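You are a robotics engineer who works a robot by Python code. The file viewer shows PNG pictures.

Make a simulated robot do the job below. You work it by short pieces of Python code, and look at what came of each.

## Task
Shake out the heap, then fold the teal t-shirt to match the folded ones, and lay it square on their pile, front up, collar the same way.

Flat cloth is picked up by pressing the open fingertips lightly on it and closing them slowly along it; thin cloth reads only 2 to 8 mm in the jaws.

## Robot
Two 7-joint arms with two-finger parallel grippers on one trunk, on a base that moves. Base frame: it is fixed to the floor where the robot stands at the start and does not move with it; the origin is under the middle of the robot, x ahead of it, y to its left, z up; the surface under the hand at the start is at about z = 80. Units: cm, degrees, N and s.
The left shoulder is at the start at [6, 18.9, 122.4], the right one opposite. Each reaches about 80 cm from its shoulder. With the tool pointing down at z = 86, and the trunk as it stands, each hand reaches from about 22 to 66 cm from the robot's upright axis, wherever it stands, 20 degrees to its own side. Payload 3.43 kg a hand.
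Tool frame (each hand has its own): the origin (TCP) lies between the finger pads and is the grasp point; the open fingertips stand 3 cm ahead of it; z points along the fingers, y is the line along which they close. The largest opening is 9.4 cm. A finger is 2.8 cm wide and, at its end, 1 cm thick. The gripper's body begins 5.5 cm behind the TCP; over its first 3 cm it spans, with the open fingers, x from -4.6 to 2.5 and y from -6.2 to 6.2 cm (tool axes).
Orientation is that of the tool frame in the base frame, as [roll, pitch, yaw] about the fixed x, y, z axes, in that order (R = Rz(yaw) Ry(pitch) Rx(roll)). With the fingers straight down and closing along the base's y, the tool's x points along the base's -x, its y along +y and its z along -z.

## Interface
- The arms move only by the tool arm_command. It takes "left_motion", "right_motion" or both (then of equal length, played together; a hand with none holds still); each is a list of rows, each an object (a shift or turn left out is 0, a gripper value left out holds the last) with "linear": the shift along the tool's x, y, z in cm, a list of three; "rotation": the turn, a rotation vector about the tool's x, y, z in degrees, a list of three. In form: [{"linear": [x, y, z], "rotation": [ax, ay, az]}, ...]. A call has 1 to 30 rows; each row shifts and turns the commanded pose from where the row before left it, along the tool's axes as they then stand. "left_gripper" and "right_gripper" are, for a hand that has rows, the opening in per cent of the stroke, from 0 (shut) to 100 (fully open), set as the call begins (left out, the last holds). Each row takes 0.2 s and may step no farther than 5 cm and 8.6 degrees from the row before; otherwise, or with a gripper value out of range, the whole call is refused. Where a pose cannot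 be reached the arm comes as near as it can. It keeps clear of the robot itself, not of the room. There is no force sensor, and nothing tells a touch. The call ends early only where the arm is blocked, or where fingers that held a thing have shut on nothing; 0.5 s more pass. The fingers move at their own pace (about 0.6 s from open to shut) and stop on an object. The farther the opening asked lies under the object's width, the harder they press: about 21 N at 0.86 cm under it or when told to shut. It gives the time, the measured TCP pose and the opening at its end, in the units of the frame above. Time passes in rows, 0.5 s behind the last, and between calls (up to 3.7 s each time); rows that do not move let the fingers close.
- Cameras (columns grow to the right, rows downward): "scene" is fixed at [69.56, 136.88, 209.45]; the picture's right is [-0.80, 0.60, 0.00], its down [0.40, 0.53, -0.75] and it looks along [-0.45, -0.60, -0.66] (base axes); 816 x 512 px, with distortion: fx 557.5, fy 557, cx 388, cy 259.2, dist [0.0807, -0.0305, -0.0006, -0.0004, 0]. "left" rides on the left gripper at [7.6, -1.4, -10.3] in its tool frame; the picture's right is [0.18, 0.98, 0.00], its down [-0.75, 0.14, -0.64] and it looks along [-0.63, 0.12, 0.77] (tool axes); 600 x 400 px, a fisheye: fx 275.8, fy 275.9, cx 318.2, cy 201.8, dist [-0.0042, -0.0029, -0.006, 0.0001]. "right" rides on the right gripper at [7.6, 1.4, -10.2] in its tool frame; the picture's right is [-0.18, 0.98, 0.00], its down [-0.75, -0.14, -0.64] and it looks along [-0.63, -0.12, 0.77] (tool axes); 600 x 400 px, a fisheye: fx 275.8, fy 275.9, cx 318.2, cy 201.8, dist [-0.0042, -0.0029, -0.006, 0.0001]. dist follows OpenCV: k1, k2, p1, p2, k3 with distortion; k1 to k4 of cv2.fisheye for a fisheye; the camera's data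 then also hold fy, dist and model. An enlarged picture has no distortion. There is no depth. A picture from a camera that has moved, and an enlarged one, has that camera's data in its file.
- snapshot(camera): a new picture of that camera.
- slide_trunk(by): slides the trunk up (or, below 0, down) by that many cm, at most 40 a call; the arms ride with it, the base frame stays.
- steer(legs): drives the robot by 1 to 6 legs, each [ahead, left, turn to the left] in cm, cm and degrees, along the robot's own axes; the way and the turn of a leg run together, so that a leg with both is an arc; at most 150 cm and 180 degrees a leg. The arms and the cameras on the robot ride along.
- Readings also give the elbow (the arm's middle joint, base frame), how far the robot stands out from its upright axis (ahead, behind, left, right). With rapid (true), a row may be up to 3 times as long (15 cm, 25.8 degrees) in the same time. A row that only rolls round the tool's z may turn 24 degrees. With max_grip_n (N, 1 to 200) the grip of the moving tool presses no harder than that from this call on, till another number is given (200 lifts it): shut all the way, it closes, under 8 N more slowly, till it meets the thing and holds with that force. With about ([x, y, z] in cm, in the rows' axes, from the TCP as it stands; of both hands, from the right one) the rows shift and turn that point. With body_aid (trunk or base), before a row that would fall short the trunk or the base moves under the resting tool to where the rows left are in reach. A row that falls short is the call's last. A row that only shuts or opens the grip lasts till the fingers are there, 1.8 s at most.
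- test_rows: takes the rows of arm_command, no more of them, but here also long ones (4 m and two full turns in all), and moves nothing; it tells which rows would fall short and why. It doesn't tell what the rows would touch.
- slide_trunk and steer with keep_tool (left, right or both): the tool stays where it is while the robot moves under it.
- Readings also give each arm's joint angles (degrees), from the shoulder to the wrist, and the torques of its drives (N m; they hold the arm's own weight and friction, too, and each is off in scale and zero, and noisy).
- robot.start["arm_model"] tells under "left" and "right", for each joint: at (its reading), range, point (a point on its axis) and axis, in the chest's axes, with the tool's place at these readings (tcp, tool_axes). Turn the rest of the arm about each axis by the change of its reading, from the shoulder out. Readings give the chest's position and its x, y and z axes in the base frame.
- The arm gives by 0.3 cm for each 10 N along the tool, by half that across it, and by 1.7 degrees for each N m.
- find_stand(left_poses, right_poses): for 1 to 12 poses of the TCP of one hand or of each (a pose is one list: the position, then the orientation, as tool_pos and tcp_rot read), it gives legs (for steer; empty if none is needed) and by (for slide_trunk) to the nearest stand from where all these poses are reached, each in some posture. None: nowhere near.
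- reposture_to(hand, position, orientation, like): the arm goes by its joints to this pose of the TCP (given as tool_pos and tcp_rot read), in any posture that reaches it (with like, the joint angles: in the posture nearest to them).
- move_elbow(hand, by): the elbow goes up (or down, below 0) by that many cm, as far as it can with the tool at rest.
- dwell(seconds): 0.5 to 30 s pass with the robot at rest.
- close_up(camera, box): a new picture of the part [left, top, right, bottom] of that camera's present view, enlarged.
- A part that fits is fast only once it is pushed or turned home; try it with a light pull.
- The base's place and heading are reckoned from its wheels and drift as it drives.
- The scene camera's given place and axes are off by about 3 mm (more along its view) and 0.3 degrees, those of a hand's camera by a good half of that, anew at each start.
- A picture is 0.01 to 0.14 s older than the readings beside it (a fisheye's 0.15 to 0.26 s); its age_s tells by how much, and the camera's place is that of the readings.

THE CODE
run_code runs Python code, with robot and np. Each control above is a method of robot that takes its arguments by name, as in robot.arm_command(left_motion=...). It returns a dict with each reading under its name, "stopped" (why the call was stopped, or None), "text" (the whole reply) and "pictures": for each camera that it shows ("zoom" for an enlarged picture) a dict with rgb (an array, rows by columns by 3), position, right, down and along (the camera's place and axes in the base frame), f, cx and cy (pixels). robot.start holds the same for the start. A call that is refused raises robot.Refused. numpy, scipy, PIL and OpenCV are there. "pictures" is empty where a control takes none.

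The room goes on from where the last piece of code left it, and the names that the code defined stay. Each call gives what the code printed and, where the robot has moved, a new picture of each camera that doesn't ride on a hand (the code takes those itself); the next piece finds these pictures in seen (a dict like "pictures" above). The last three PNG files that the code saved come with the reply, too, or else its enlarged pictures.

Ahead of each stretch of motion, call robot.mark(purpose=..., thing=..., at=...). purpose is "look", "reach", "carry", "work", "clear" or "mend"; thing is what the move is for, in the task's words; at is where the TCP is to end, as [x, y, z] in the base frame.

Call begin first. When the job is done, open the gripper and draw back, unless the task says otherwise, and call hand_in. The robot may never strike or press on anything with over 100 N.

Request:
begin()

```text
The code runs in /workdir/runs/start0.
t: 0.0
left_tool_pos: [47.85, 17.9, 106.82]
left_tcp_rot: [179.8, 0.5, -179.9]
left_grip_width: 9.4
left_joint angles: [-1.5, 27.0, 17.9, 93.4, -0.4, 41.2, 1.8]
left_joint torques: [0.48, -8.34, -13.46, -4.76, 0.09, 0.06, 0.19]
left_elbow: [26.88, 18.4, 145.3]
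right_tool_pos: [35.18, -22.37, 105.66]
right_tcp_rot: [180.0, 0.4, 179.7]
right_grip_width: 9.4
right_joint angles: [6.9, 13.2, 18.3, 124.5, 0.1, 23.5, -6.6]
right_joint torques: [0.01, -8.05, -7.16, -3.06, -0.03, 0.04, 0.02]
right_elbow: [20.69, -20.7, 149.6]
trunk travel left (down, up): [-79.6, 19.4]
robot x, y, heading: [-0.18, 0.21, 0.0]
stands out: [52.0, 23.0, 26.0, 28.0]
chest position: [0.17, -0.01, 122.32]
chest axes: [[1.0, 0.0, -0.0016], [0.0, 1.0, 0.0001], [0.0016, -0.0001, 1.0]]
at 0 s; pictures: scene
```

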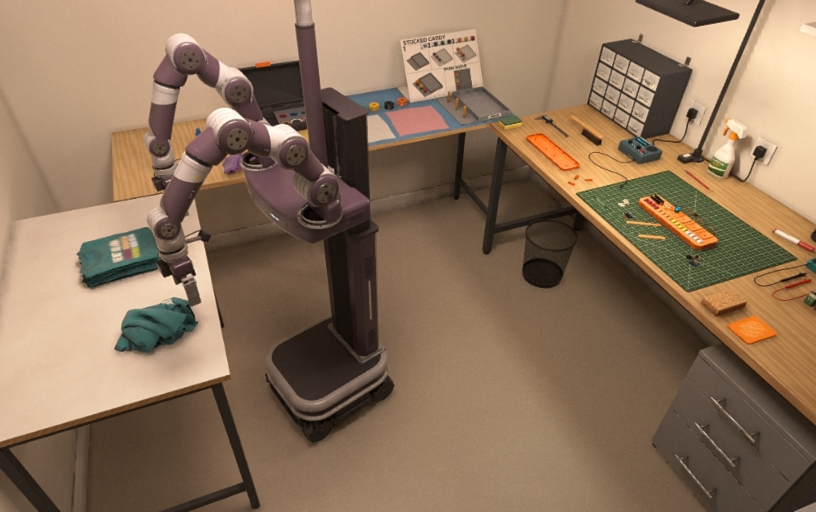

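```python
import cv2, json
from PIL import Image
print(robot.start.keys())
print(robot.start['arm_model'])
def save(p,name):
    Image.fromarray(p['rgb']).save(name)
r=robot.close_up(camera='scene',box=[60,210,220,310]); print(r['text']); save(r['pictures']['zoom'],'a.png')
r=robot.close_up(camera='scene',box=[85,275,225,365]); save(r['pictures']['zoom'],'b.png')
r=robot.close_up(camera='scene',box=[0,170,300,470]); save(r['pictures']['zoom'],'c.png')
print({k:v for k,v in r['pictures']['zoom'].items() if k!='rgb'})
```

```text
dict_keys(['stopped', 'text', 't', 'left_tool_pos', 'left_tcp_rot', 'left_grip_width', 'left_joint angles', 'left_joint torques', 'left_elbow', 'right_tool_pos', 'right_tcp_rot', 'right_grip_width', 'right_joint angles', 'right_joint torques', 'right_elbow', 'trunk travel left (down, up)', 'robot x, y, heading', 'stands out', 'chest position', 'chest axes', 'pictures', 'arm_model'])
{'left': {'at': [-1.45, 27.0, 17.92, 93.35, -0.37, 41.16, 1.82], 'range': [[-129.0, 129.0], [-18.0, 155.0], [-26.0, 95.0], [2.0, 147.0], [-164.0, 164.0], [-115.0, 55.0], [-172.0, 172.0]], 'point': [[5.82, 18.9, -9.95], [5.81, 18.9, 0.05], [12.99, 18.72, 14.2], [26.64, 18.37, 23.02], [34.99, 18.16, 18.88], [47.25, 17.85, 5.17], [47.33, 17.88, -1.82]], 'axis': [[-0.0016, 0.0001, 1.0], [0.0253, 0.9997, -0.0001], [0.0253, 0.9997, -0.0001], [0.0253, 0.9997, -0.0001], [-0.6666, 0.0169, 0.7452], [0.0302, 0.9995, 0.0042], [-0.0116, -0.0039, 0.9999]], 'slides': [False, False, False, False, False, False, False], 'tcp': [47.49, 17.93, -15.32], 'tool_axes': [[-0.9999, -0.0015, -0.0116], [-0.0015, 1.0, 0.0039], [0.0116, 0.0039, -0.9999]]}, 'right': {'at': [6.86, 13.16, 18.27, 124.52, 0.12, 23.55, -6.64], 'range': [[-129.0, 129.0], [-18.0, 155.0], [-26.0, 95.0], [2.0, 147.0], [-164.0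, 164.0], [-115.0, 55.0], [-172.0, 172.0]], 'point': [[5.82, -18.87, -9.95], [5.81, -18.87, 0.05], [9.37, -19.3, 15.52], [20.51, -20.64, 27.27], [27.17, -21.44, 20.79], [34.64, -22.33, 4.01], [34.71, -22.34, -2.99]], 'axis': [[0.0016, -0.0001, -1.0], [0.1194, 0.9928, 0.0001], [0.1194, 0.9928, 0.0001], [0.1194, 0.9928, 0.0001], [0.406, -0.0488, -0.9126], [0.1213, 0.9926, 0.0009], [0.0103, -0.0003, -0.9999]], 'slides': [False, False, False, False, False, False, False], 'tcp': [34.85, -22.34, -16.49], 'tool_axes': [[-0.9999, 0.0057, -0.0103], [0.0057, 1.0, -0.0003], [0.0103, -0.0003, -0.9999]]}}
5.13 times; it has an f, cx and cy of its own
{'position': array([ 69.56, 136.88, 209.45]), 'right': array([-0.7991,  0.6012,  0.    ]), 'down': array([ 0.3966,  0.5271, -0.7516]), 'along': array([-0.4518, -0.6006, -0.6596]), 'f': 956.0, 'cx': 714.7, 'cy': 152.3, 'age_s': 0.038}
at 0 s; pictures: a.png, b.png, c.png
```

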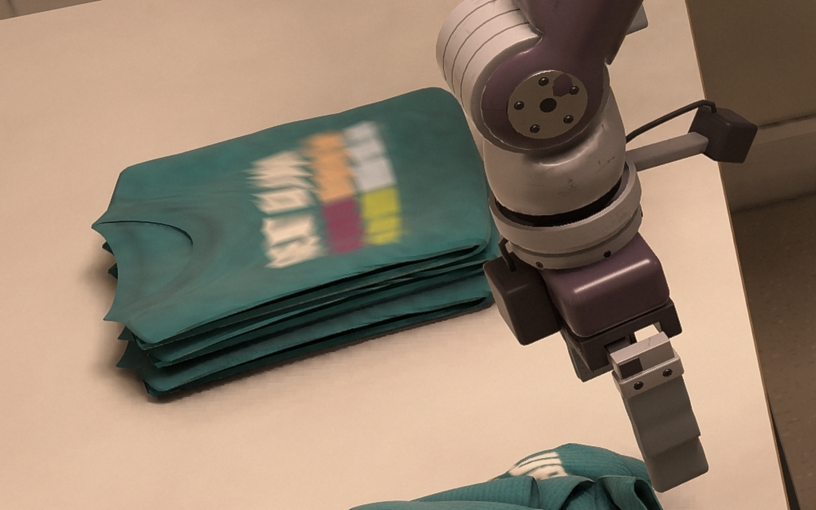

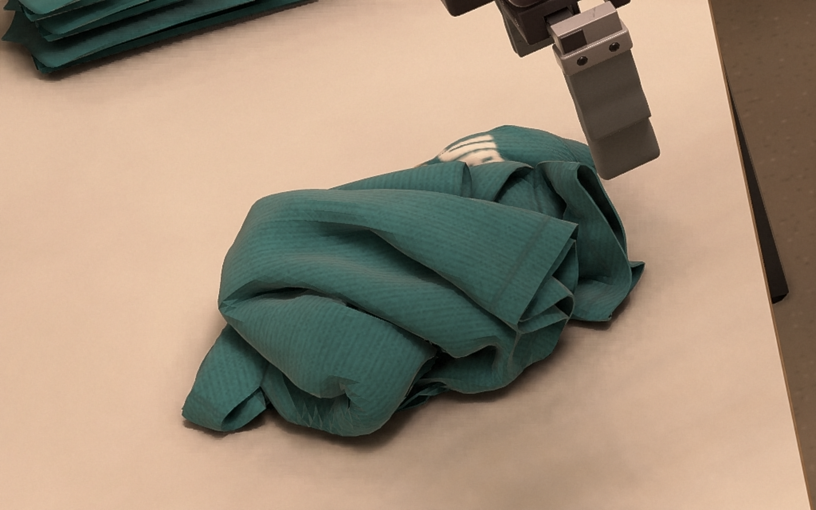

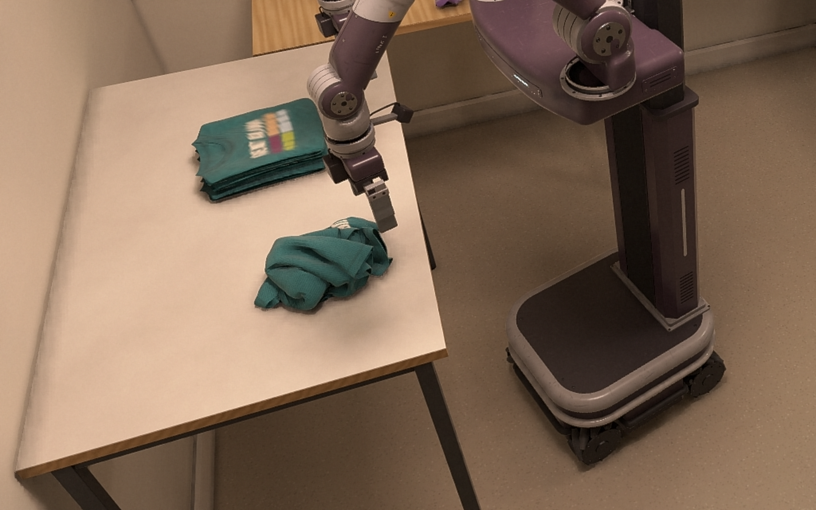

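```python
L=robot.snapshot(camera='left')['pictures']['left'];R=robot.snapshot(camera='right')['pictures']['right']
save(L,'l.png');save(R,'r.png')
print({k:v for k,v in L.items() if k!='rgb'})
print({k:v for k,v in R.items() if k!='rgb'})
S0=robot.start['pictures']['scene']
print({k:v for k,v in S0.items() if k!='rgb'})
```

```text
{'position': array([ 40.13,  16.37, 116.97]), 'right': array([-0.1858,  0.9826,  0.0034]), 'down': array([0.7477, 0.1391, 0.6493]), 'along': array([ 0.6375,  0.1232, -0.7605]), 'f': 275.8, 'cx': 318.2, 'cy': 201.8, 'fy': 275.9, 'dist': array([-0.0042, -0.0029, -0.006 ,  0.0001]), 'model': 'fisheye', 'age_s': 0.225}
{'position': array([ 27.49, -20.91, 115.85]), 'right': array([0.1898, 0.9819, 0.0025]), 'down': array([ 0.748 , -0.1462,  0.6474]), 'along': array([ 0.636 , -0.121 , -0.7622]), 'f': 275.8, 'cx': 318.2, 'cy': 201.8, 'fy': 275.9, 'dist': array([-0.0042, -0.0029, -0.006 ,  0.0001]), 'model': 'fisheye', 'age_s': 0.168}
{'position': array([ 69.56, 136.88, 209.45]), 'right': array([-0.7991,  0.6012,  0.    ]), 'down': array([ 0.3966,  0.5271, -0.7516]), 'along': array([-0.4518, -0.6006, -0.6596]), 'f': 557.5, 'cx': 388.0, 'cy': 259.2, 'fy': 557.0, 'dist': array([ 0.0807, -0.0305, -0.0006, -0.0004,  0.    ]), 'model': 'radial', 'age_s': 0.038}
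at 0 s; pictures: l.png, r.png
```

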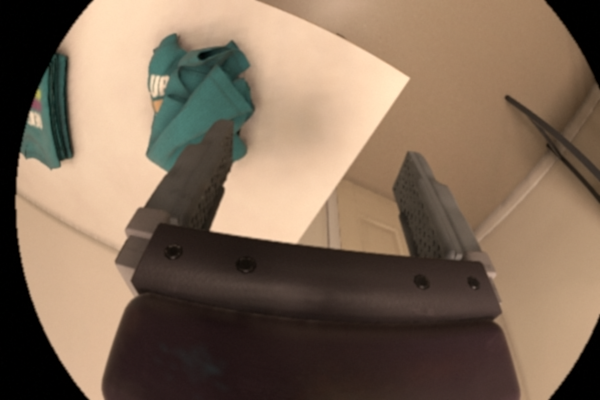

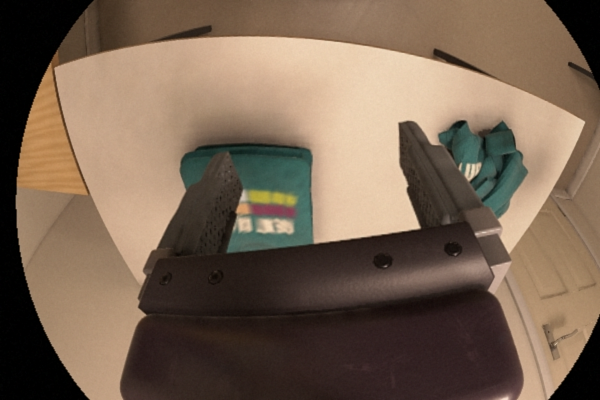

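```python
from scipy.spatial.transform import Rotation as Rot
from PIL import ImageDraw
def camM(p): return np.array([p['right'],p['down'],p['along']],float)
def proj(p,P):
    P=np.atleast_2d(np.array(P,float)); c=(P-p['position'])@camM(p).T
    fx=p['f'];fy=p.get('fy',fx)
    if p.get('model')=='fisheye':
        r=np.hypot(c[:,0],c[:,1]); th=np.arctan2(r,c[:,2]);k=p['dist']
        td=th*(1+k[0]*th**2+k[1]*th**4+k[2]*th**6+k[3]*th**8)
        s=td/np.maximum(r,1e-9); x=c[:,0]*s;y=c[:,1]*s
    else:
        x=c[:,0]/c[:,2];y=c[:,1]/c[:,2]
        if 'dist' in p and p['dist'] is not None:
            k1,k2,p1,p2,k3=p['dist'];r2=x*x+y*y;q=1+k1*r2+k2*r2**2+k3*r2**3
            x,y=x*q+2*p1*x*y+p2*(r2+2*x*x),y*q+p1*(r2+2*y*y)+2*p2*x*y
    return np.stack([fx*x+p['cx'],fy*y+p['cy']],1)
def ray(p,u,v):
    fx=p['f'];fy=p.get('fy',fx)
    K=np.array([[fx,0,p['cx']],[0,fy,p['cy']],[0,0,1.]])
    pt=np.array([[[u,v]]],float)
    if p.get('model')=='fisheye':
        xd=(u-p['cx'])/fx;yd=(v-p['cy'])/fy;td=np.hypot(xd,yd);th=td;k=p['dist']
        for _ in range(20): th=td/(1+k[0]*th**2+k[1]*th**4+k[2]*th**6+k[3]*th**8)
        d=np.array([np.sin(th)*xd/max(td,1e-9),np.sin(th)*yd/max(td,1e-9),np.cos(th)])
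    else:
        if 'dist' in p and p['dist'] is not None: n=cv2.undistortPoints(pt,K,np.array(p['dist']))[0,0]
        else: n=[(u-p['cx'])/fx,(v-p['cy'])/fy]
        d=np.array([n[0],n[1],1.])
    d=d@camM(p); return d/np.linalg.norm(d)
def onz(p,u,v,z=80):
    d=ray(p,u,v);o=np.array(p['position']);return o+d*(z-o[2])/d[2]
def tri(*obs):
    A=np.zeros((3,3));b=np.zeros(3)
    for p,u,v in obs:
        d=ray(p,u,v);M=np.eye(3)-np.outer(d,d);A+=M;b+=M@p['position']
    X=np.linalg.solve(A,b)
    return X.round(2),[round(float(np.linalg.norm(np.cross(ray(p,u,v),X-p['position']))),2) for p,u,v in obs]
def ortho(p,xr,yr,z=80,s=8,grid=10,name=None):
    # up = +x, left = +y
    W=int((yr[1]-yr[0])*s);H=int((xr[1]-xr[0])*s)
    jj,ii=np.meshgrid(np.arange(W),np.arange(H))
    P=np.stack([xr[1]-ii.ravel()/s,yr[1]-jj.ravel()/s,np.full(W*H,z)],1)
    uv=proj(p,P).astype(np.float32).reshape(H,W,2)
    im=cv2.remap(p['rgb'],uv[...,0],uv[...,1],cv2.INTER_CUBIC)
    I=Image.fromarray(im);d=ImageDraw.Draw(I,'RGBA')
    if grid:
        for x in np.arange(np.ceil(xr[0]/grid)*grid,xr[1],grid):
            d.line([(0,(xr[1]-x)*s),(W,(xr[1]-x)*s)],fill=(255,255,0,70));d.text((2,(xr[1]-x)*s),'%g'%x,fill=(255,0,0))
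        for y in np.arange(np.ceil(yr[0]/grid)*grid,yr[1],grid):
            d.line([((yr[1]-y)*s,0),((yr[1]-y)*s,H)],fill=(255,255,0,70));d.text(((yr[1]-y)*s+2,2),'%g'%y,fill=(255,0,0))
    if name:I.save(name)
    return I
def zoom(box,cam='scene',name=None):
    p=robot.close_up(camera=cam,box=[int(b) for b in box])['pictures']['zoom']
    if name: save(p,name)
    return p
Z=zoom([0,180,260,460])
ortho(Z,(20,115),(-80,70),name='a.png',s=7)
for uv in [(230,374),(195,194),(15,221),(0,445)]: print(onz(S0,*uv))
print(tri((S0,230,374),(L,409,78),(R,585,122)))
ortho(R,(20,115),(-80,70),name='b.png',s=7)
ortho(L,(20,115),(-80,70),name='c.png',s=7)
```

```text
[46.24917008 31.5366086  80.        ]
[ 18.92405096 -59.25845737  80.        ]
[ 78.2824395  -80.99552819  80.        ]
[100.12399922  17.10161179  80.        ]
(array([46.82, 30.73, 79.29]), [0.73, 0.06, 0.74])
at 0 s; pictures: a.png, b.png, c.png
```

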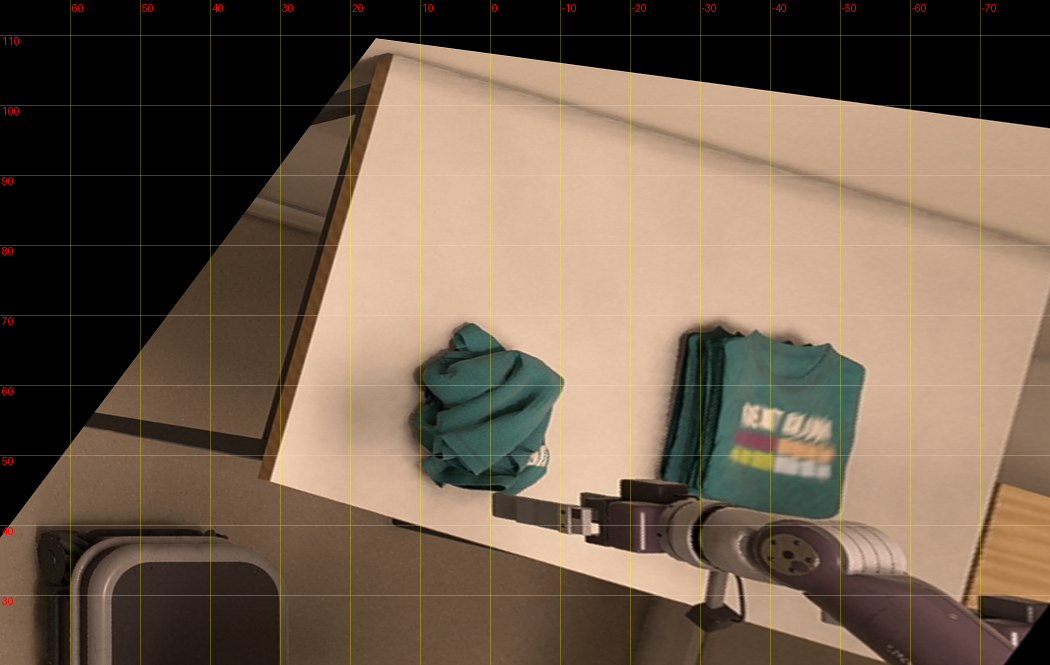

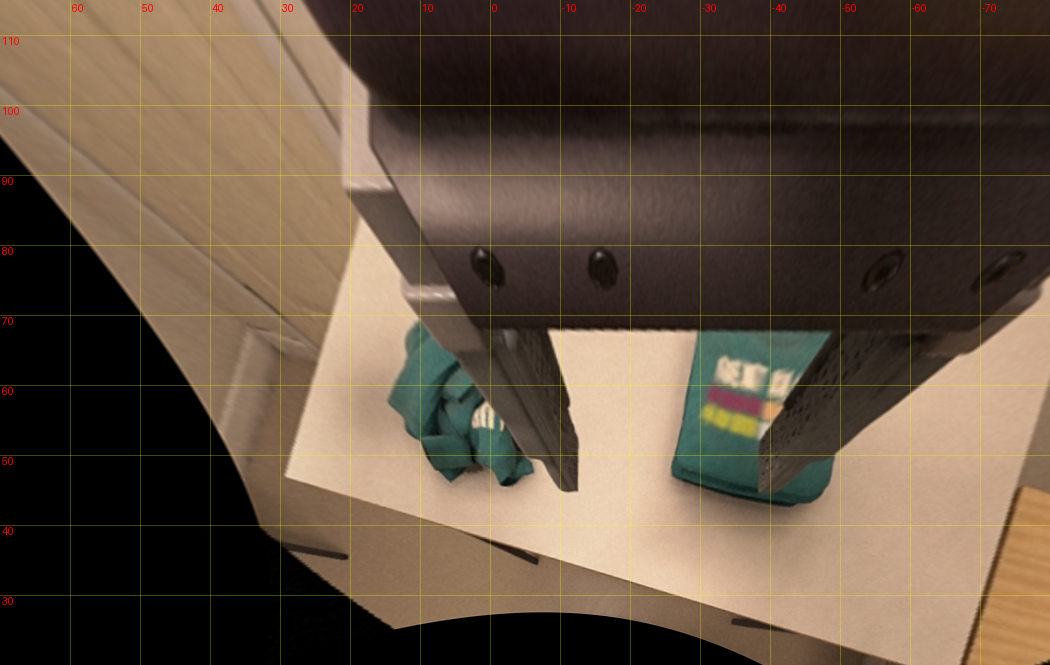

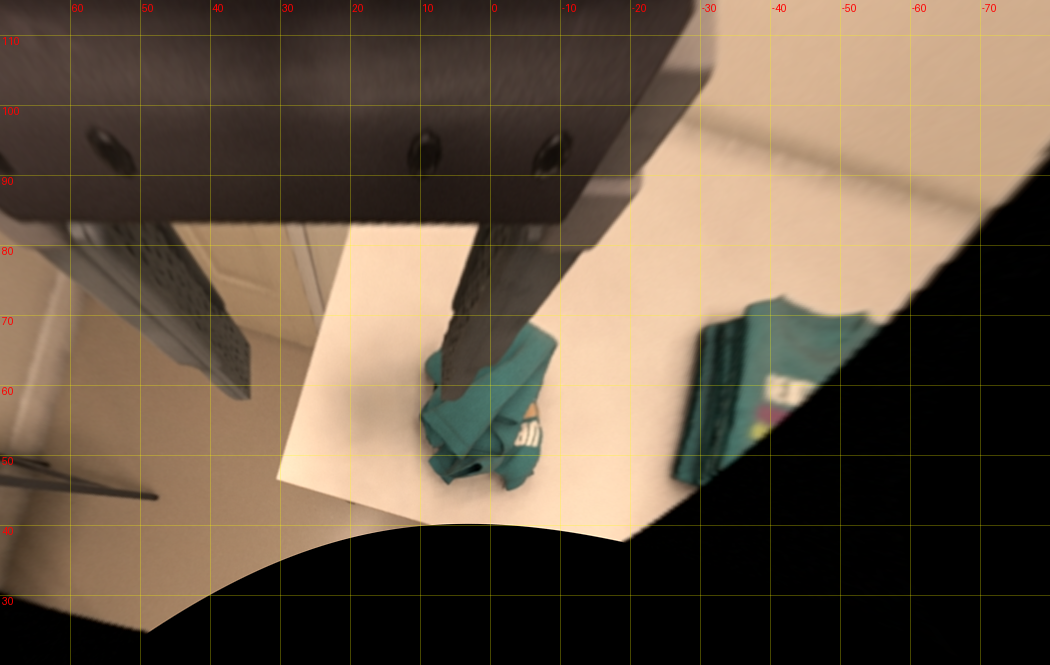

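```python
Zp=zoom([65,215,175,300],name='a.png')
Zl=zoom([10,30,110,190],'left',name='b.png')
Zr=zoom([160,120,340,260],'right',name='c.png')
```

```text
at 0 s; pictures: a.png, b.png, c.png
```

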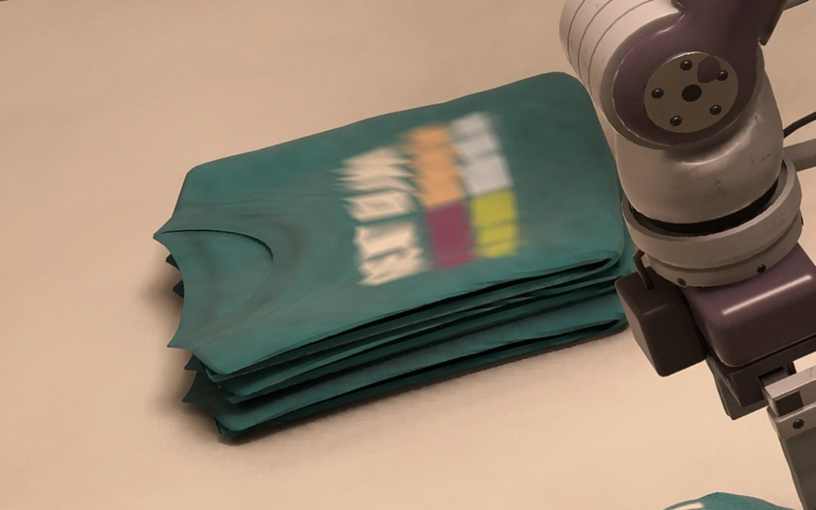

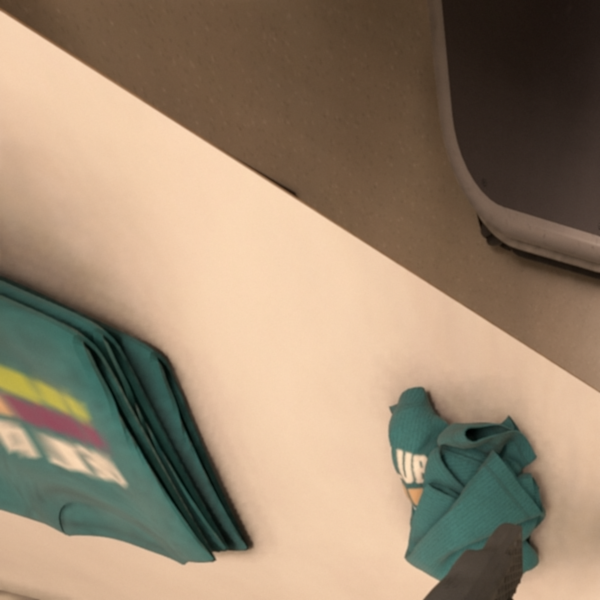

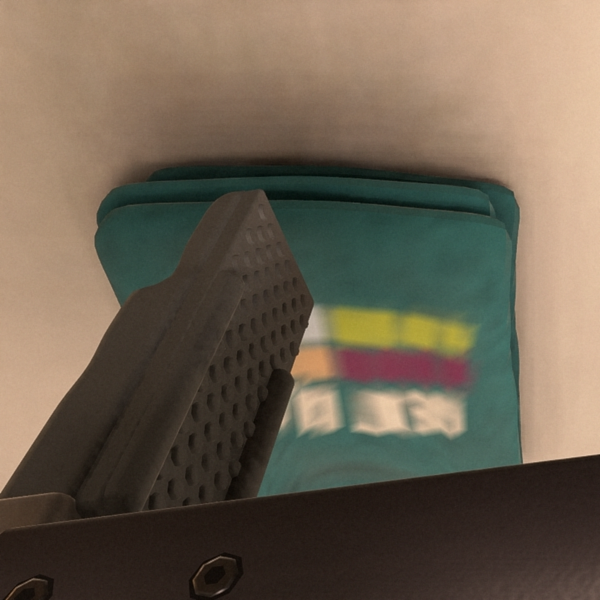

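```python
print(tri((Zp,466,200),(Zr,330,348)))
print(tri((Zp,215,375),(Zl,185,562)))
print(tri((Zp,225,441),(Zl,253,547)))
print(tri((Zp,618,252),(Zr,508,228),(Zl,80,338)))
c1=zoom([200,350,260,400],name='a.png');c2=zoom([380,50,440,110],'left',name='b.png');c3=zoom([550,90,600,150],'right',name='c.png')
```

```text
(array([ 51.28, -35.76,  84.36]), [0.84, 0.84])
(array([ 66.36, -28.55,  86.03]), [1.71, 1.71])
(array([ 67.58, -28.72,  80.13]), [0.63, 0.63])
(array([ 45.99, -25.44,  84.84]), [0.88, 0.48, 0.42])
at 0 s; pictures: a.png, b.png, c.png
```

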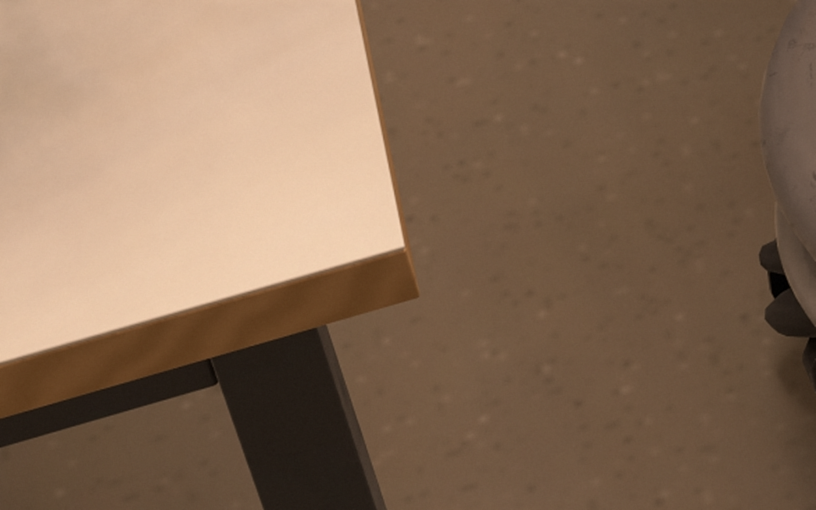

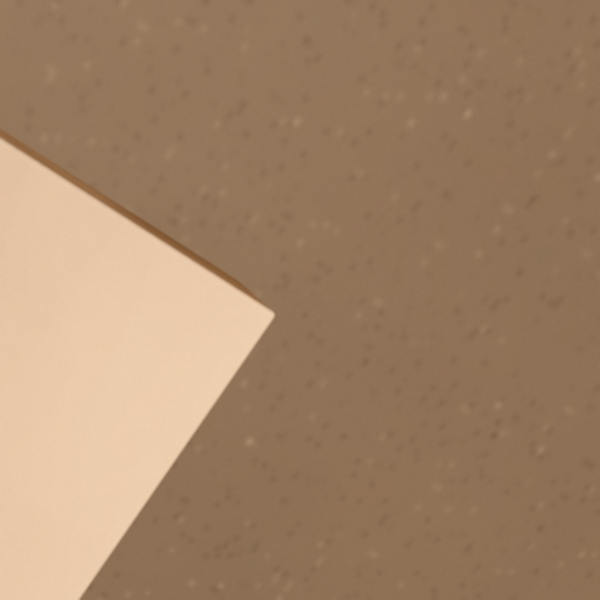

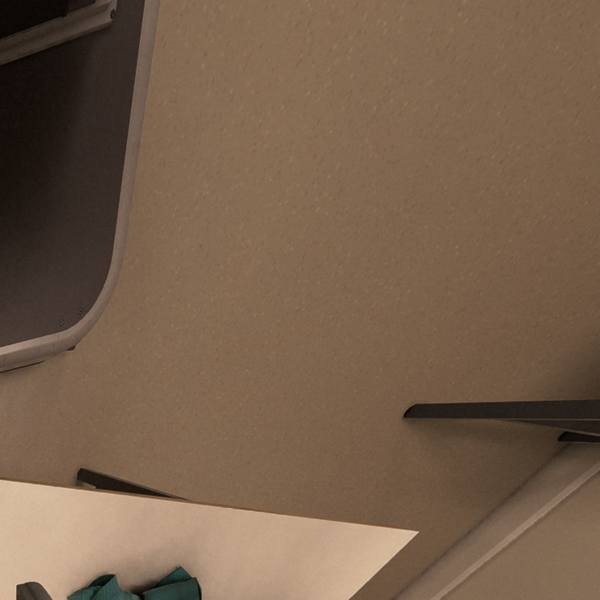

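```python
print(tri((c1,404,247),(c2,274,314),(c3,418,532)))
print(tri((c2,274,314),(c3,418,532)))
print(onz(c1,404,247),onz(c2,274,314),onz(c3,418,532))
ortho(Zp,(35,80),(-60,-15),z=85,s=16,grid=5,name='a.png')
ortho(Zr,(35,80),(-60,-15),z=85,s=16,grid=5,name='b.png')
ortho(Zl,(35,80),(-60,-15),z=85,s=16,grid=5,name='c.png')
```

```text
(array([46.87, 30.79, 79.26]), [0.67, 0.16, 0.76])
(array([47.27, 30.9 , 79.03]), [0.43, 0.43])
[46.35024581 31.55909085 80.        ] [46.69063548 30.6627348  80.        ] [47.14674456 29.41443838 80.        ]
at 0 s; pictures: a.png, b.png, c.png
```

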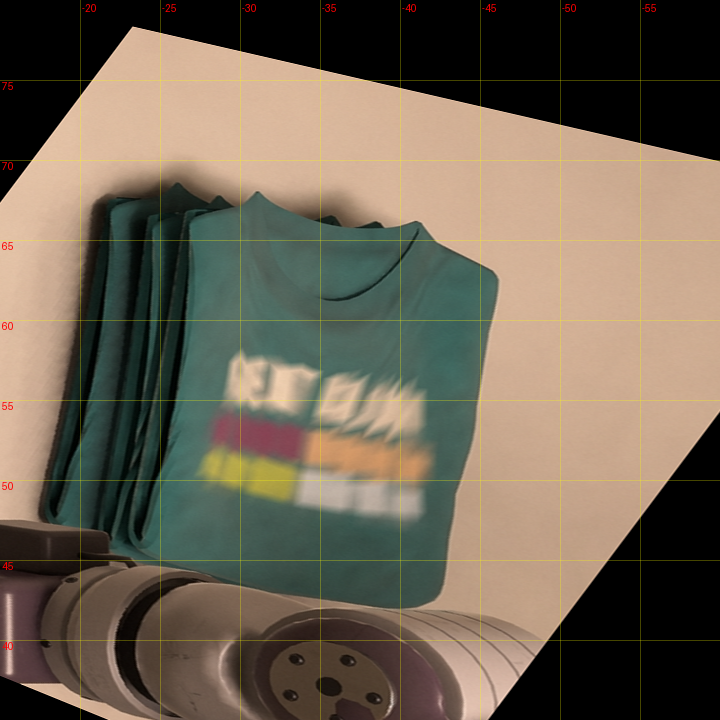

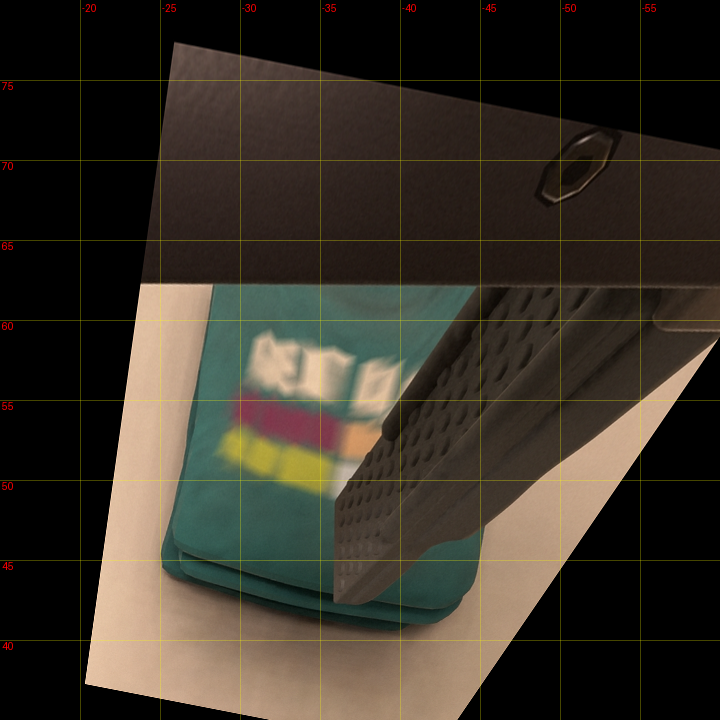

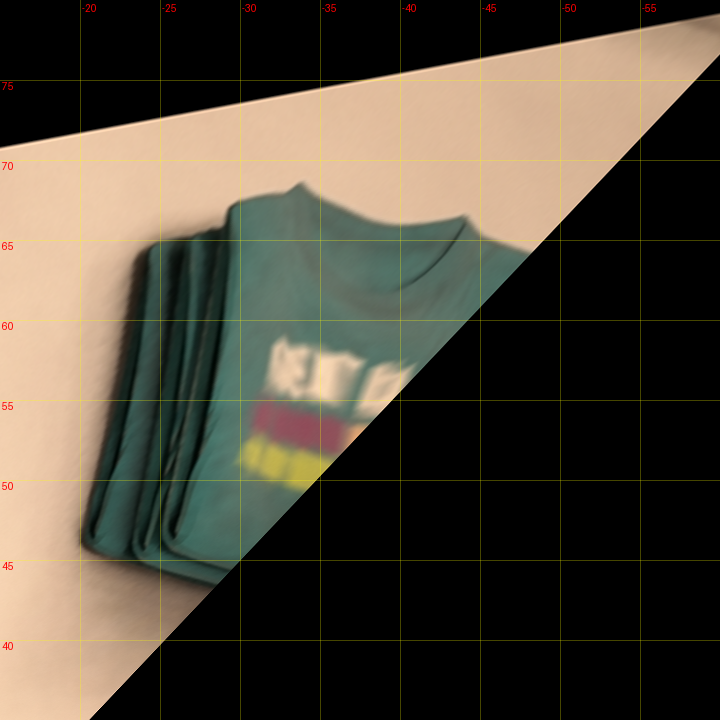

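```python
Hs=zoom([105,288,207,358],name='a.png')
Hl=zoom([130,25,280,175],'left',name='b.png')
Hr=zoom([430,110,540,220],'right',name='c.png')
```

```text
at 0 s; pictures: a.png, b.png, c.png
```

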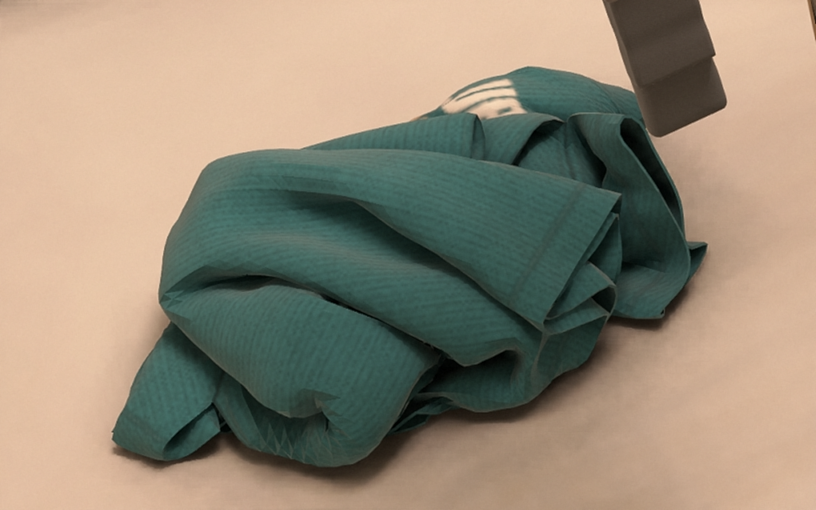

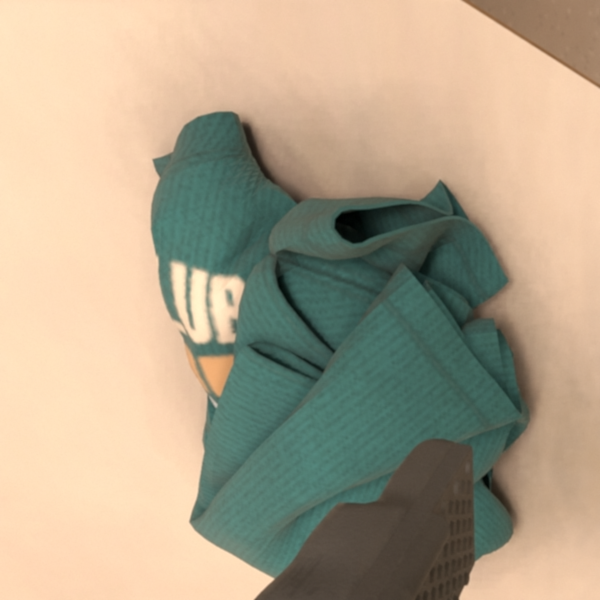

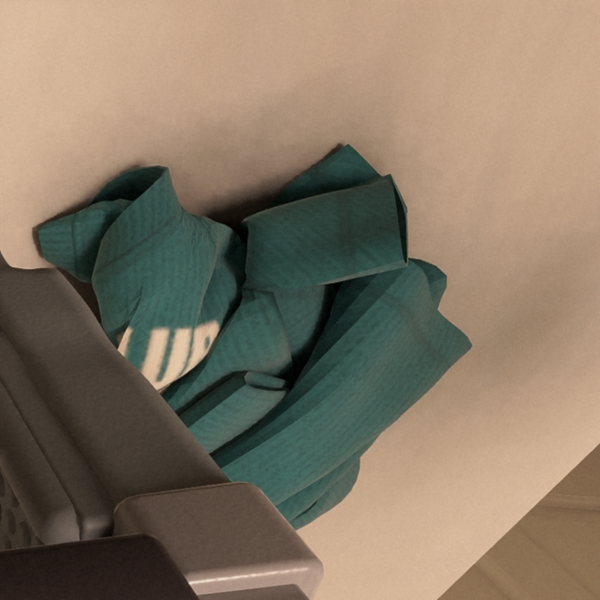

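```python
print('hem corner',tri((Hs,620,193),(Hl,403,265)))
print('hem fold',tri((Hs,543,330),(Hl,522,412),(Hr,472,345)))
print('sleeve tip',tri((Hs,707,243),(Hl,441,180),(Hr,346,145)))
print('sleeve tip2',tri((Hs,663,317),(Hl,509,281)))
print('strip',tri((Hs,478,117),(Hl,250,345),(Hr,246,378)))
print('collar',tri((Hl,238,113),(Hr,166,167)))
print('small',tri((Hl,153,160),(Hr,35,230)))
B=zoom([200,290,420,510],name='a.png')
ortho(S0,(-50,70),(-60,60),z=20,s=6,name='b.png')
print(onz(S0,255,507,0))
C=zoom([130,20,400,270],name='c.png')
```

```text
hem corner (array([48.15,  5.68, 83.86]), [0.42, 0.42])
hem fold (array([53.77, 10.83, 83.99]), [0.76, 0.28, 0.57])
sleeve tip (array([45.81,  6.12, 79.6 ]), [0.7, 0.14, 0.63])
sleeve tip2 (array([48.84,  9.3 , 79.77]), [0.52, 0.52])
strip (array([51.83,  0.16, 86.47]), [0.79, 0.38, 0.44])
collar (array([45.07, -1.78, 80.98]), [0.25, 0.25])
small (array([47.53, -6.28, 79.96]), [0.18, 0.18])
[50.24884199 28.58659707  0.        ]
at 0 s; pictures: a.png, b.png, c.png
```

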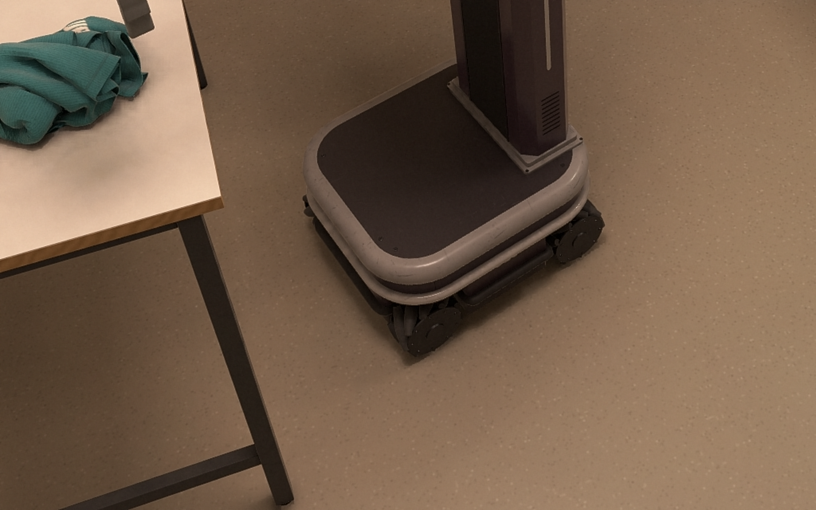

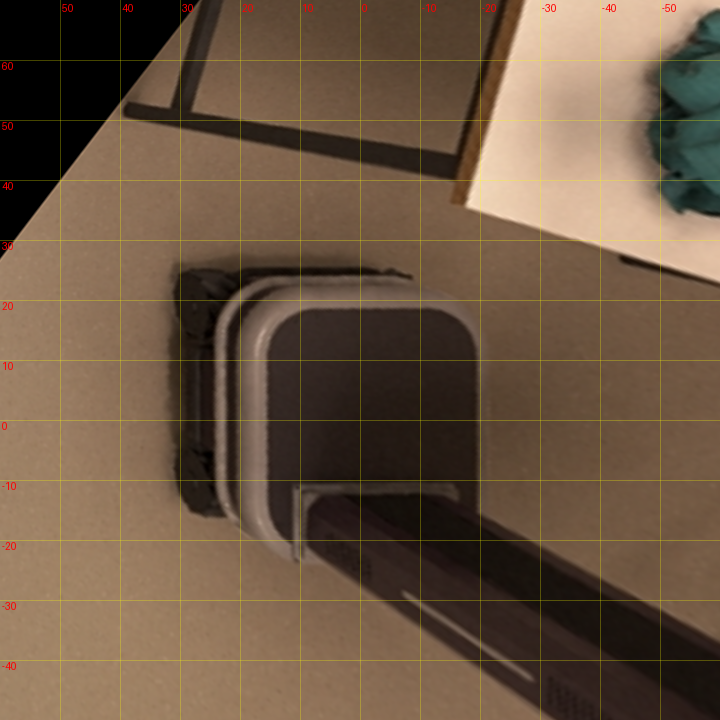

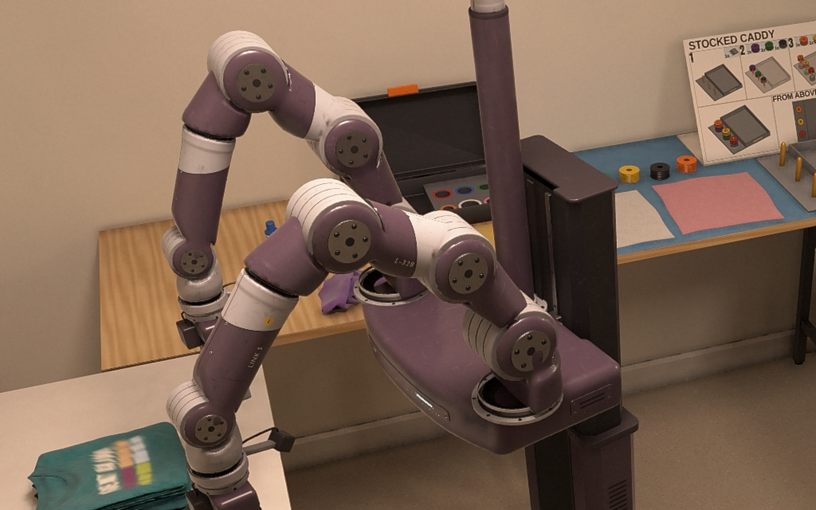

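```python
from scipy.optimize import least_squares
from scipy.spatial.transform import Slerp
from scipy.interpolate import PchipInterpolator, CubicSpline
ST=dict(robot.start)
def upd(r):
    for k,v in r.items():
        if k not in('pictures','text'): ST[k]=v
    return r
def pose(h): return np.array(ST[h+'_tool_pos'],float),Rot.from_euler('xyz',ST[h+'_tcp_rot'],degrees=True)
def ori(z,y):
    z=np.array(z,float);z/=np.linalg.norm(z);y=np.array(y,float);y=y-z*(y@z);y/=np.linalg.norm(y)
    return Rot.from_matrix(np.stack([np.cross(y,z),y,z],1))
R0=ori([0,0,-1],[0,1,0])
def O(yaw=0,tilt=0,tdir=None):
    # fingers down, turned by yaw; fingers then leaned by tilt toward azimuth tdir
    if tdir is None: tdir=yaw
    a=np.radians(tdir);ax=np.array([np.sin(a),-np.cos(a),0])
    return Rot.from_rotvec(ax*np.radians(tilt))*Rot.from_euler('z',yaw,degrees=True)*R0
AM=robot.start['arm_model']
def fk(h,q,all=False):
    m=AM[h];Rm=np.eye(3);t=np.zeros(3);pts=[]
    for i in range(7):
        p=np.array(m['point'][i]);a=np.array(m['axis'][i]);a=a/np.linalg.norm(a)
        pts.append(Rm@p+t)
        Ri=Rot.from_rotvec(a*np.radians(q[i]-m['at'][i])).as_matrix()
        t=t+Rm@(p-Ri@p);Rm=Rm@Ri
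    P=Rm@np.array(m['tcp'])+t;A=Rm@np.array(m['tool_axes']).T
    return (P,A,pts) if all else (P,A)
def chestT(stand=None):
    if stand is None: return np.array(ST['chest position'],float),np.array(ST['chest axes'],float).T
    x,y,hd,z=stand; return np.array([x,y,z],float),Rot.from_euler('z',hd,degrees=True).as_matrix()
def ik(h,P,Rr,stand=None,q0=None):
    c,A=chestT(stand);Pc=A.T@(np.array(P)-c);Rc=A.T@Rr.as_matrix()
    rg=np.array(AM[h]['range']);q0=np.clip(np.array(q0 if q0 is not None else ST[h+'_joint angles'],float),rg[:,0]+1.1,rg[:,1]-1.1)
    def f(q):
        p,a=fk(h,q);return np.r_[p-Pc,np.degrees(Rot.from_matrix(a@Rc.T).as_rotvec())*0.3,(q-q0)*0.001]
    s=least_squares(f,q0,bounds=(rg[:,0]+1,rg[:,1]-1));return s.x.round(1),round(float(np.linalg.norm(s.fun[:6])),2)
def dense(start,wps,n=400):
    Ps=[start[0]]+[np.array(w[0],float) for w in wps];Rs=[start[1]]+[w[1] for w in wps]
    d=[0]
    for i in range(1,len(Ps)):
        d.append(d[-1]+max(np.linalg.norm(Ps[i]-Ps[i-1])/5,np.degrees((Rs[i]*Rs[i-1].inv()).magnitude())/8.6,1e-3))
    return np.array(d),np.array(Ps),Rs
def sample(start,wps,N,ease=True,knots=None):
    d,Ps,Rs=dense(start,wps)
    if knots is not None: d=np.array(knots,float)
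    s=np.arange(1,N+1)/N
    if ease and N>3:
        v=np.minimum(1,np.minimum(np.arange(N)+1,N-np.arange(N))/2.2);s=np.cumsum(v)/v.sum()
    s=np.clip(s*d[-1],0,d[-1])
    Pp=PchipInterpolator(d,Ps)(s) if len(d)>2 else Ps[0]+(Ps[1]-Ps[0])*(s/d[-1])[:,None]
    Rr=Slerp(d,Rot.concatenate(Rs))(s)
    return [(Pp[i],Rr[i]) for i in range(N)]
def torows(start,seq):
    rows=[];p,r=start
    for P,Rr in seq:
        rows.append({'linear':[float(x) for x in r.inv().apply(np.array(P)-p)],'rotation':[float(x) for x in np.degrees((r.inv()*Rr).as_rotvec())]});p,r=np.array(P,float),Rr
    return rows
def okrows(rows,step,ang=8.5): return all(np.linalg.norm(x['linear'])<=step and np.linalg.norm(x['rotation'])<=ang for x in rows)
def plan(left=None,right=None,step=4.8,ease=True,ang=8.5,Nmin=1):
    W={h:w for h,w in(('left',left),('right',right)) if w}
    knots=None
    if len(W)==2 and len(left)==len(right):
        knots=np.r_[0,np.cumsum(np.maximum(np.diff(dense(pose('left'),left)[0]),np.diff(dense(pose('right'),right)[0])))]
    for N in range(Nmin,120):
        rows={h:torows(pose(h),sample(pose(h),w,N,ease,knots)) for h,w in W.items()}
        if all(okrows(r,step,ang) for r in rows.values()): return rows
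def show(r):
    print('t',r.get('t'),'stopped',r.get('stopped'))
    for h in('left','right'): print(' ',h,ST[h+'_tool_pos'],ST[h+'_tcp_rot'],'grip',ST[h+'_grip_width'],'q',ST[h+'_joint angles'])
def test(rows):
    kw={h+'_motion':v[:30] for h,v in rows.items()}
    t=robot.test_rows(**kw);print(len(next(iter(rows.values()))),'rows:',t['text'][:700]);return t
def run(rows,lg=None,rg=None,quiet=False,**kw):
    N=len(next(iter(rows.values())))
    for i in range(0,N,30):
        a={h+'_motion':v[i:i+30] for h,v in rows.items()}
        if lg is not None:a['left_gripper']=float(lg)
        if rg is not None:a['right_gripper']=float(rg)
        r=upd(robot.arm_command(**a,**kw))
        if r['stopped']: print('STOP',r['text'][:600]);break
    if not quiet: show(r)
    return r
def go(left=None,right=None,lg=None,rg=None,step=4.8,ease=True,quiet=False,**kw):
    return run(plan(left,right,step,ease),lg,rg,quiet,**kw)
def snap(c): return robot.snapshot(camera=c)['pictures'][c]
P,Rr=pose('left')
for sx in(-1.4,1.4):
    for y in (4.7,5.7): print(proj(Hs,P+Rr.apply([sx,y,3])))
print(fk('left',ST['left_joint angles'])[0]+ST['chest position'],P)
F=zoom([165,255,225,315],name='a.png')
for sx in(-1.4,1.4):
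    for y in (4.7,5.7,-4.7,-5.7): print(sx,y,proj(F,P+Rr.apply([sx,y,3])))
print(tri((Hs,500,165),(Hl,330,365)),tri((Hs,500,165),(Hl,350,335)))
```

```text
[[628.11064873  99.11162224]]
[[638.92396106 114.95818398]]
[[702.10954291  66.36001027]]
[[713.12989606  81.93609113]]
[ 47.62191045  17.89175851 106.99373218] [ 47.85  17.9  106.82]
-1.4 4.7 [[344.74688649 394.27646477]]
-1.4 5.7 [[357.36228534 412.76392637]]
-1.4 -4.7 [[231.01190346 227.60150203]]
-1.4 -5.7 [[219.40533137 210.5924436 ]]
1.4 4.7 [[431.07802492 356.06665126]]
1.4 5.7 [[443.93496885 374.23855514]]
1.4 -4.7 [[315.12427004 192.17852188]]
1.4 -5.7 [[303.28711096 175.44797391]]
(array([51.94,  3.25, 86.13]), [0.6, 0.6]) (array([51.39,  3.41, 85.51]), [0.17, 0.17])
at 0 s; pictures: a.png
```

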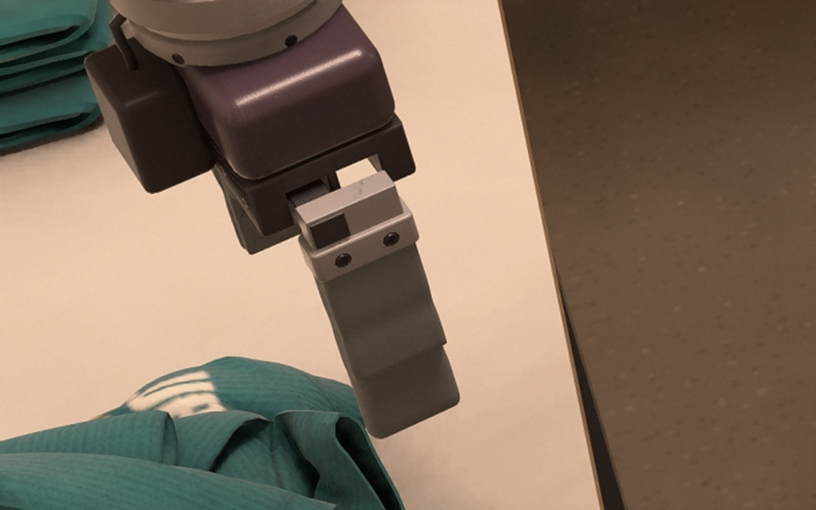

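```python
def adj(p,w,t=(0,0,0)):
    q=dict(p);Rr=Rot.from_rotvec(np.radians(w))
    for k in('right','down','along'): q[k]=Rr.apply(p[k])
    q['position']=np.array(p['position'])+np.array(t);return q
known=[(F,376,440,P+Rr.apply([-1.4,5.7,3])),(F,462,402,P+Rr.apply([1.4,5.7,3])),(F,247,254,P+Rr.apply([-1.4,-4.7,3]))]
feats=[[('s',c1,404,247),('l',c2,274,314),('r',c3,418,532)],[('s',Zp,466,200),('r',Zr,330,348)],[('s',Hs,620,193),('l',Hl,403,265)],
[('s',Hs,543,330),('l',Hl,522,412),('r',Hr,472,345)],[('s',Hs,707,243),('l',Hl,441,180),('r',Hr,346,145)],[('s',Hs,663,317),('l',Hl,509,281)],
[('s',Zp,153,237),('l',Zl,62,530)],[('s',Zp,225,441),('l',Zl,253,547)],[('l',Hl,238,113),('r',Hr,166,167)],[('l',Hl,153,160),('r',Hr,35,230)]]
def res(x,out=False):
    C={'s':(x[0:3],x[3:6]),'l':(x[6:9],x[9:12]),'r':(x[12:15],x[15:18])};r=[]
    for p,u,v,X in known:
        q=adj(p,*C['s']);r+=list(np.cross(ray(q,u,v),X-q['position'])/0.35)
    for f in feats:
        ob=[(adj(p,*C[c]),u,v) for c,p,u,v in f];A=np.zeros((3,3));b=np.zeros(3)
        for p,u,v in ob:
            d=ray(p,u,v);M=np.eye(3)-np.outer(d,d);A+=M;b+=M@p['position']
        X=np.linalg.solve(A,b)
        if out: print(tri(*ob))
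        for p,u,v in ob: r+=list(np.cross(ray(p,u,v),X-p['position'])/0.15)
    r+=list(x[0:3]/0.3)+list(x[3:6]/0.35)+list(x[6:9]/0.3)+list(x[9:12]/0.3)+list(x[12:15]/0.3)+list(x[15:18]/0.3)
    return np.array(r)
s=least_squares(res,np.zeros(18),loss='soft_l1');print(s.x.round(2).reshape(6,3));res(s.x,True)
SC=(s.x[0:3].copy(),s.x[3:6].copy())
def sz(box,name=None): return adj(zoom(box,'scene',name),*SC)
```

```text
[[-0.37 -0.19 -0.09]
 [ 0.02 -0.03  0.05]
 [-0.01  0.05  0.08]
 [-0.01 -0.12 -0.15]
 [ 0.34  0.12  0.33]
 [-0.25  0.18  0.12]]
(array([46.6 , 30.35, 80.15]), [0.05, 0.08, 0.1])
(array([ 51.11, -35.47,  85.37]), [0.01, 0.01])
(array([48.14,  5.8 , 85.19]), [0.03, 0.03])
(array([53.45, 10.73, 84.85]), [0.09, 0.11, 0.08])
(array([45.6 ,  6.08, 80.58]), [0.08, 0.1, 0.06])
(array([48.84,  9.26, 81.06]), [0.09, 0.09])
(array([ 66.28, -44.69,  84.37]), [0.13, 0.13])
(array([ 67.76, -29.51,  80.35]), [0.12, 0.12])
(array([44.75, -1.48, 81.44]), [0.01, 0.01])
(array([47.2 , -5.92, 80.39]), [0.03, 0.03])
at 0 s; pictures: none, as the robot has not moved
```

```python
robot.mark(purpose='reach',thing='hem corner of the teal t-shirt',at=[49.3,5.2,87])
rows=plan(left=[([48.5,6.5,95.5],O(-42))]);test(rows)
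run(rows,lg=55)
L1=snap('left');save(L1,'a.png')
uv=proj(L1,[48.1,5.8,85.2])[0];print(uv)
Hl1=zoom([uv[0]-110,uv[1]-100,uv[0]+110,uv[1]+120],'left',name='b.png')
Hr1=zoom([470,110,530,170],'right',name='c.png')
```

```text
7 rows: every row is in reach
t 2.5 stopped None
  left [48.32, 6.48, 95.58] [179.8, 0.1, 138.2] grip 5.12 q [-16.4, 43.3, 21.7, 83.6, -0.3, 31.1, -25.2]
  right [35.14, -22.43, 105.68] [180.0, 0.3, 179.7] grip 9.4 q [6.9, 13.1, 18.3, 124.6, 0.1, 23.6, -6.7]
[308.78803992 110.09766504]
at 3 s; pictures: scene, a.png, b.png, c.png
```

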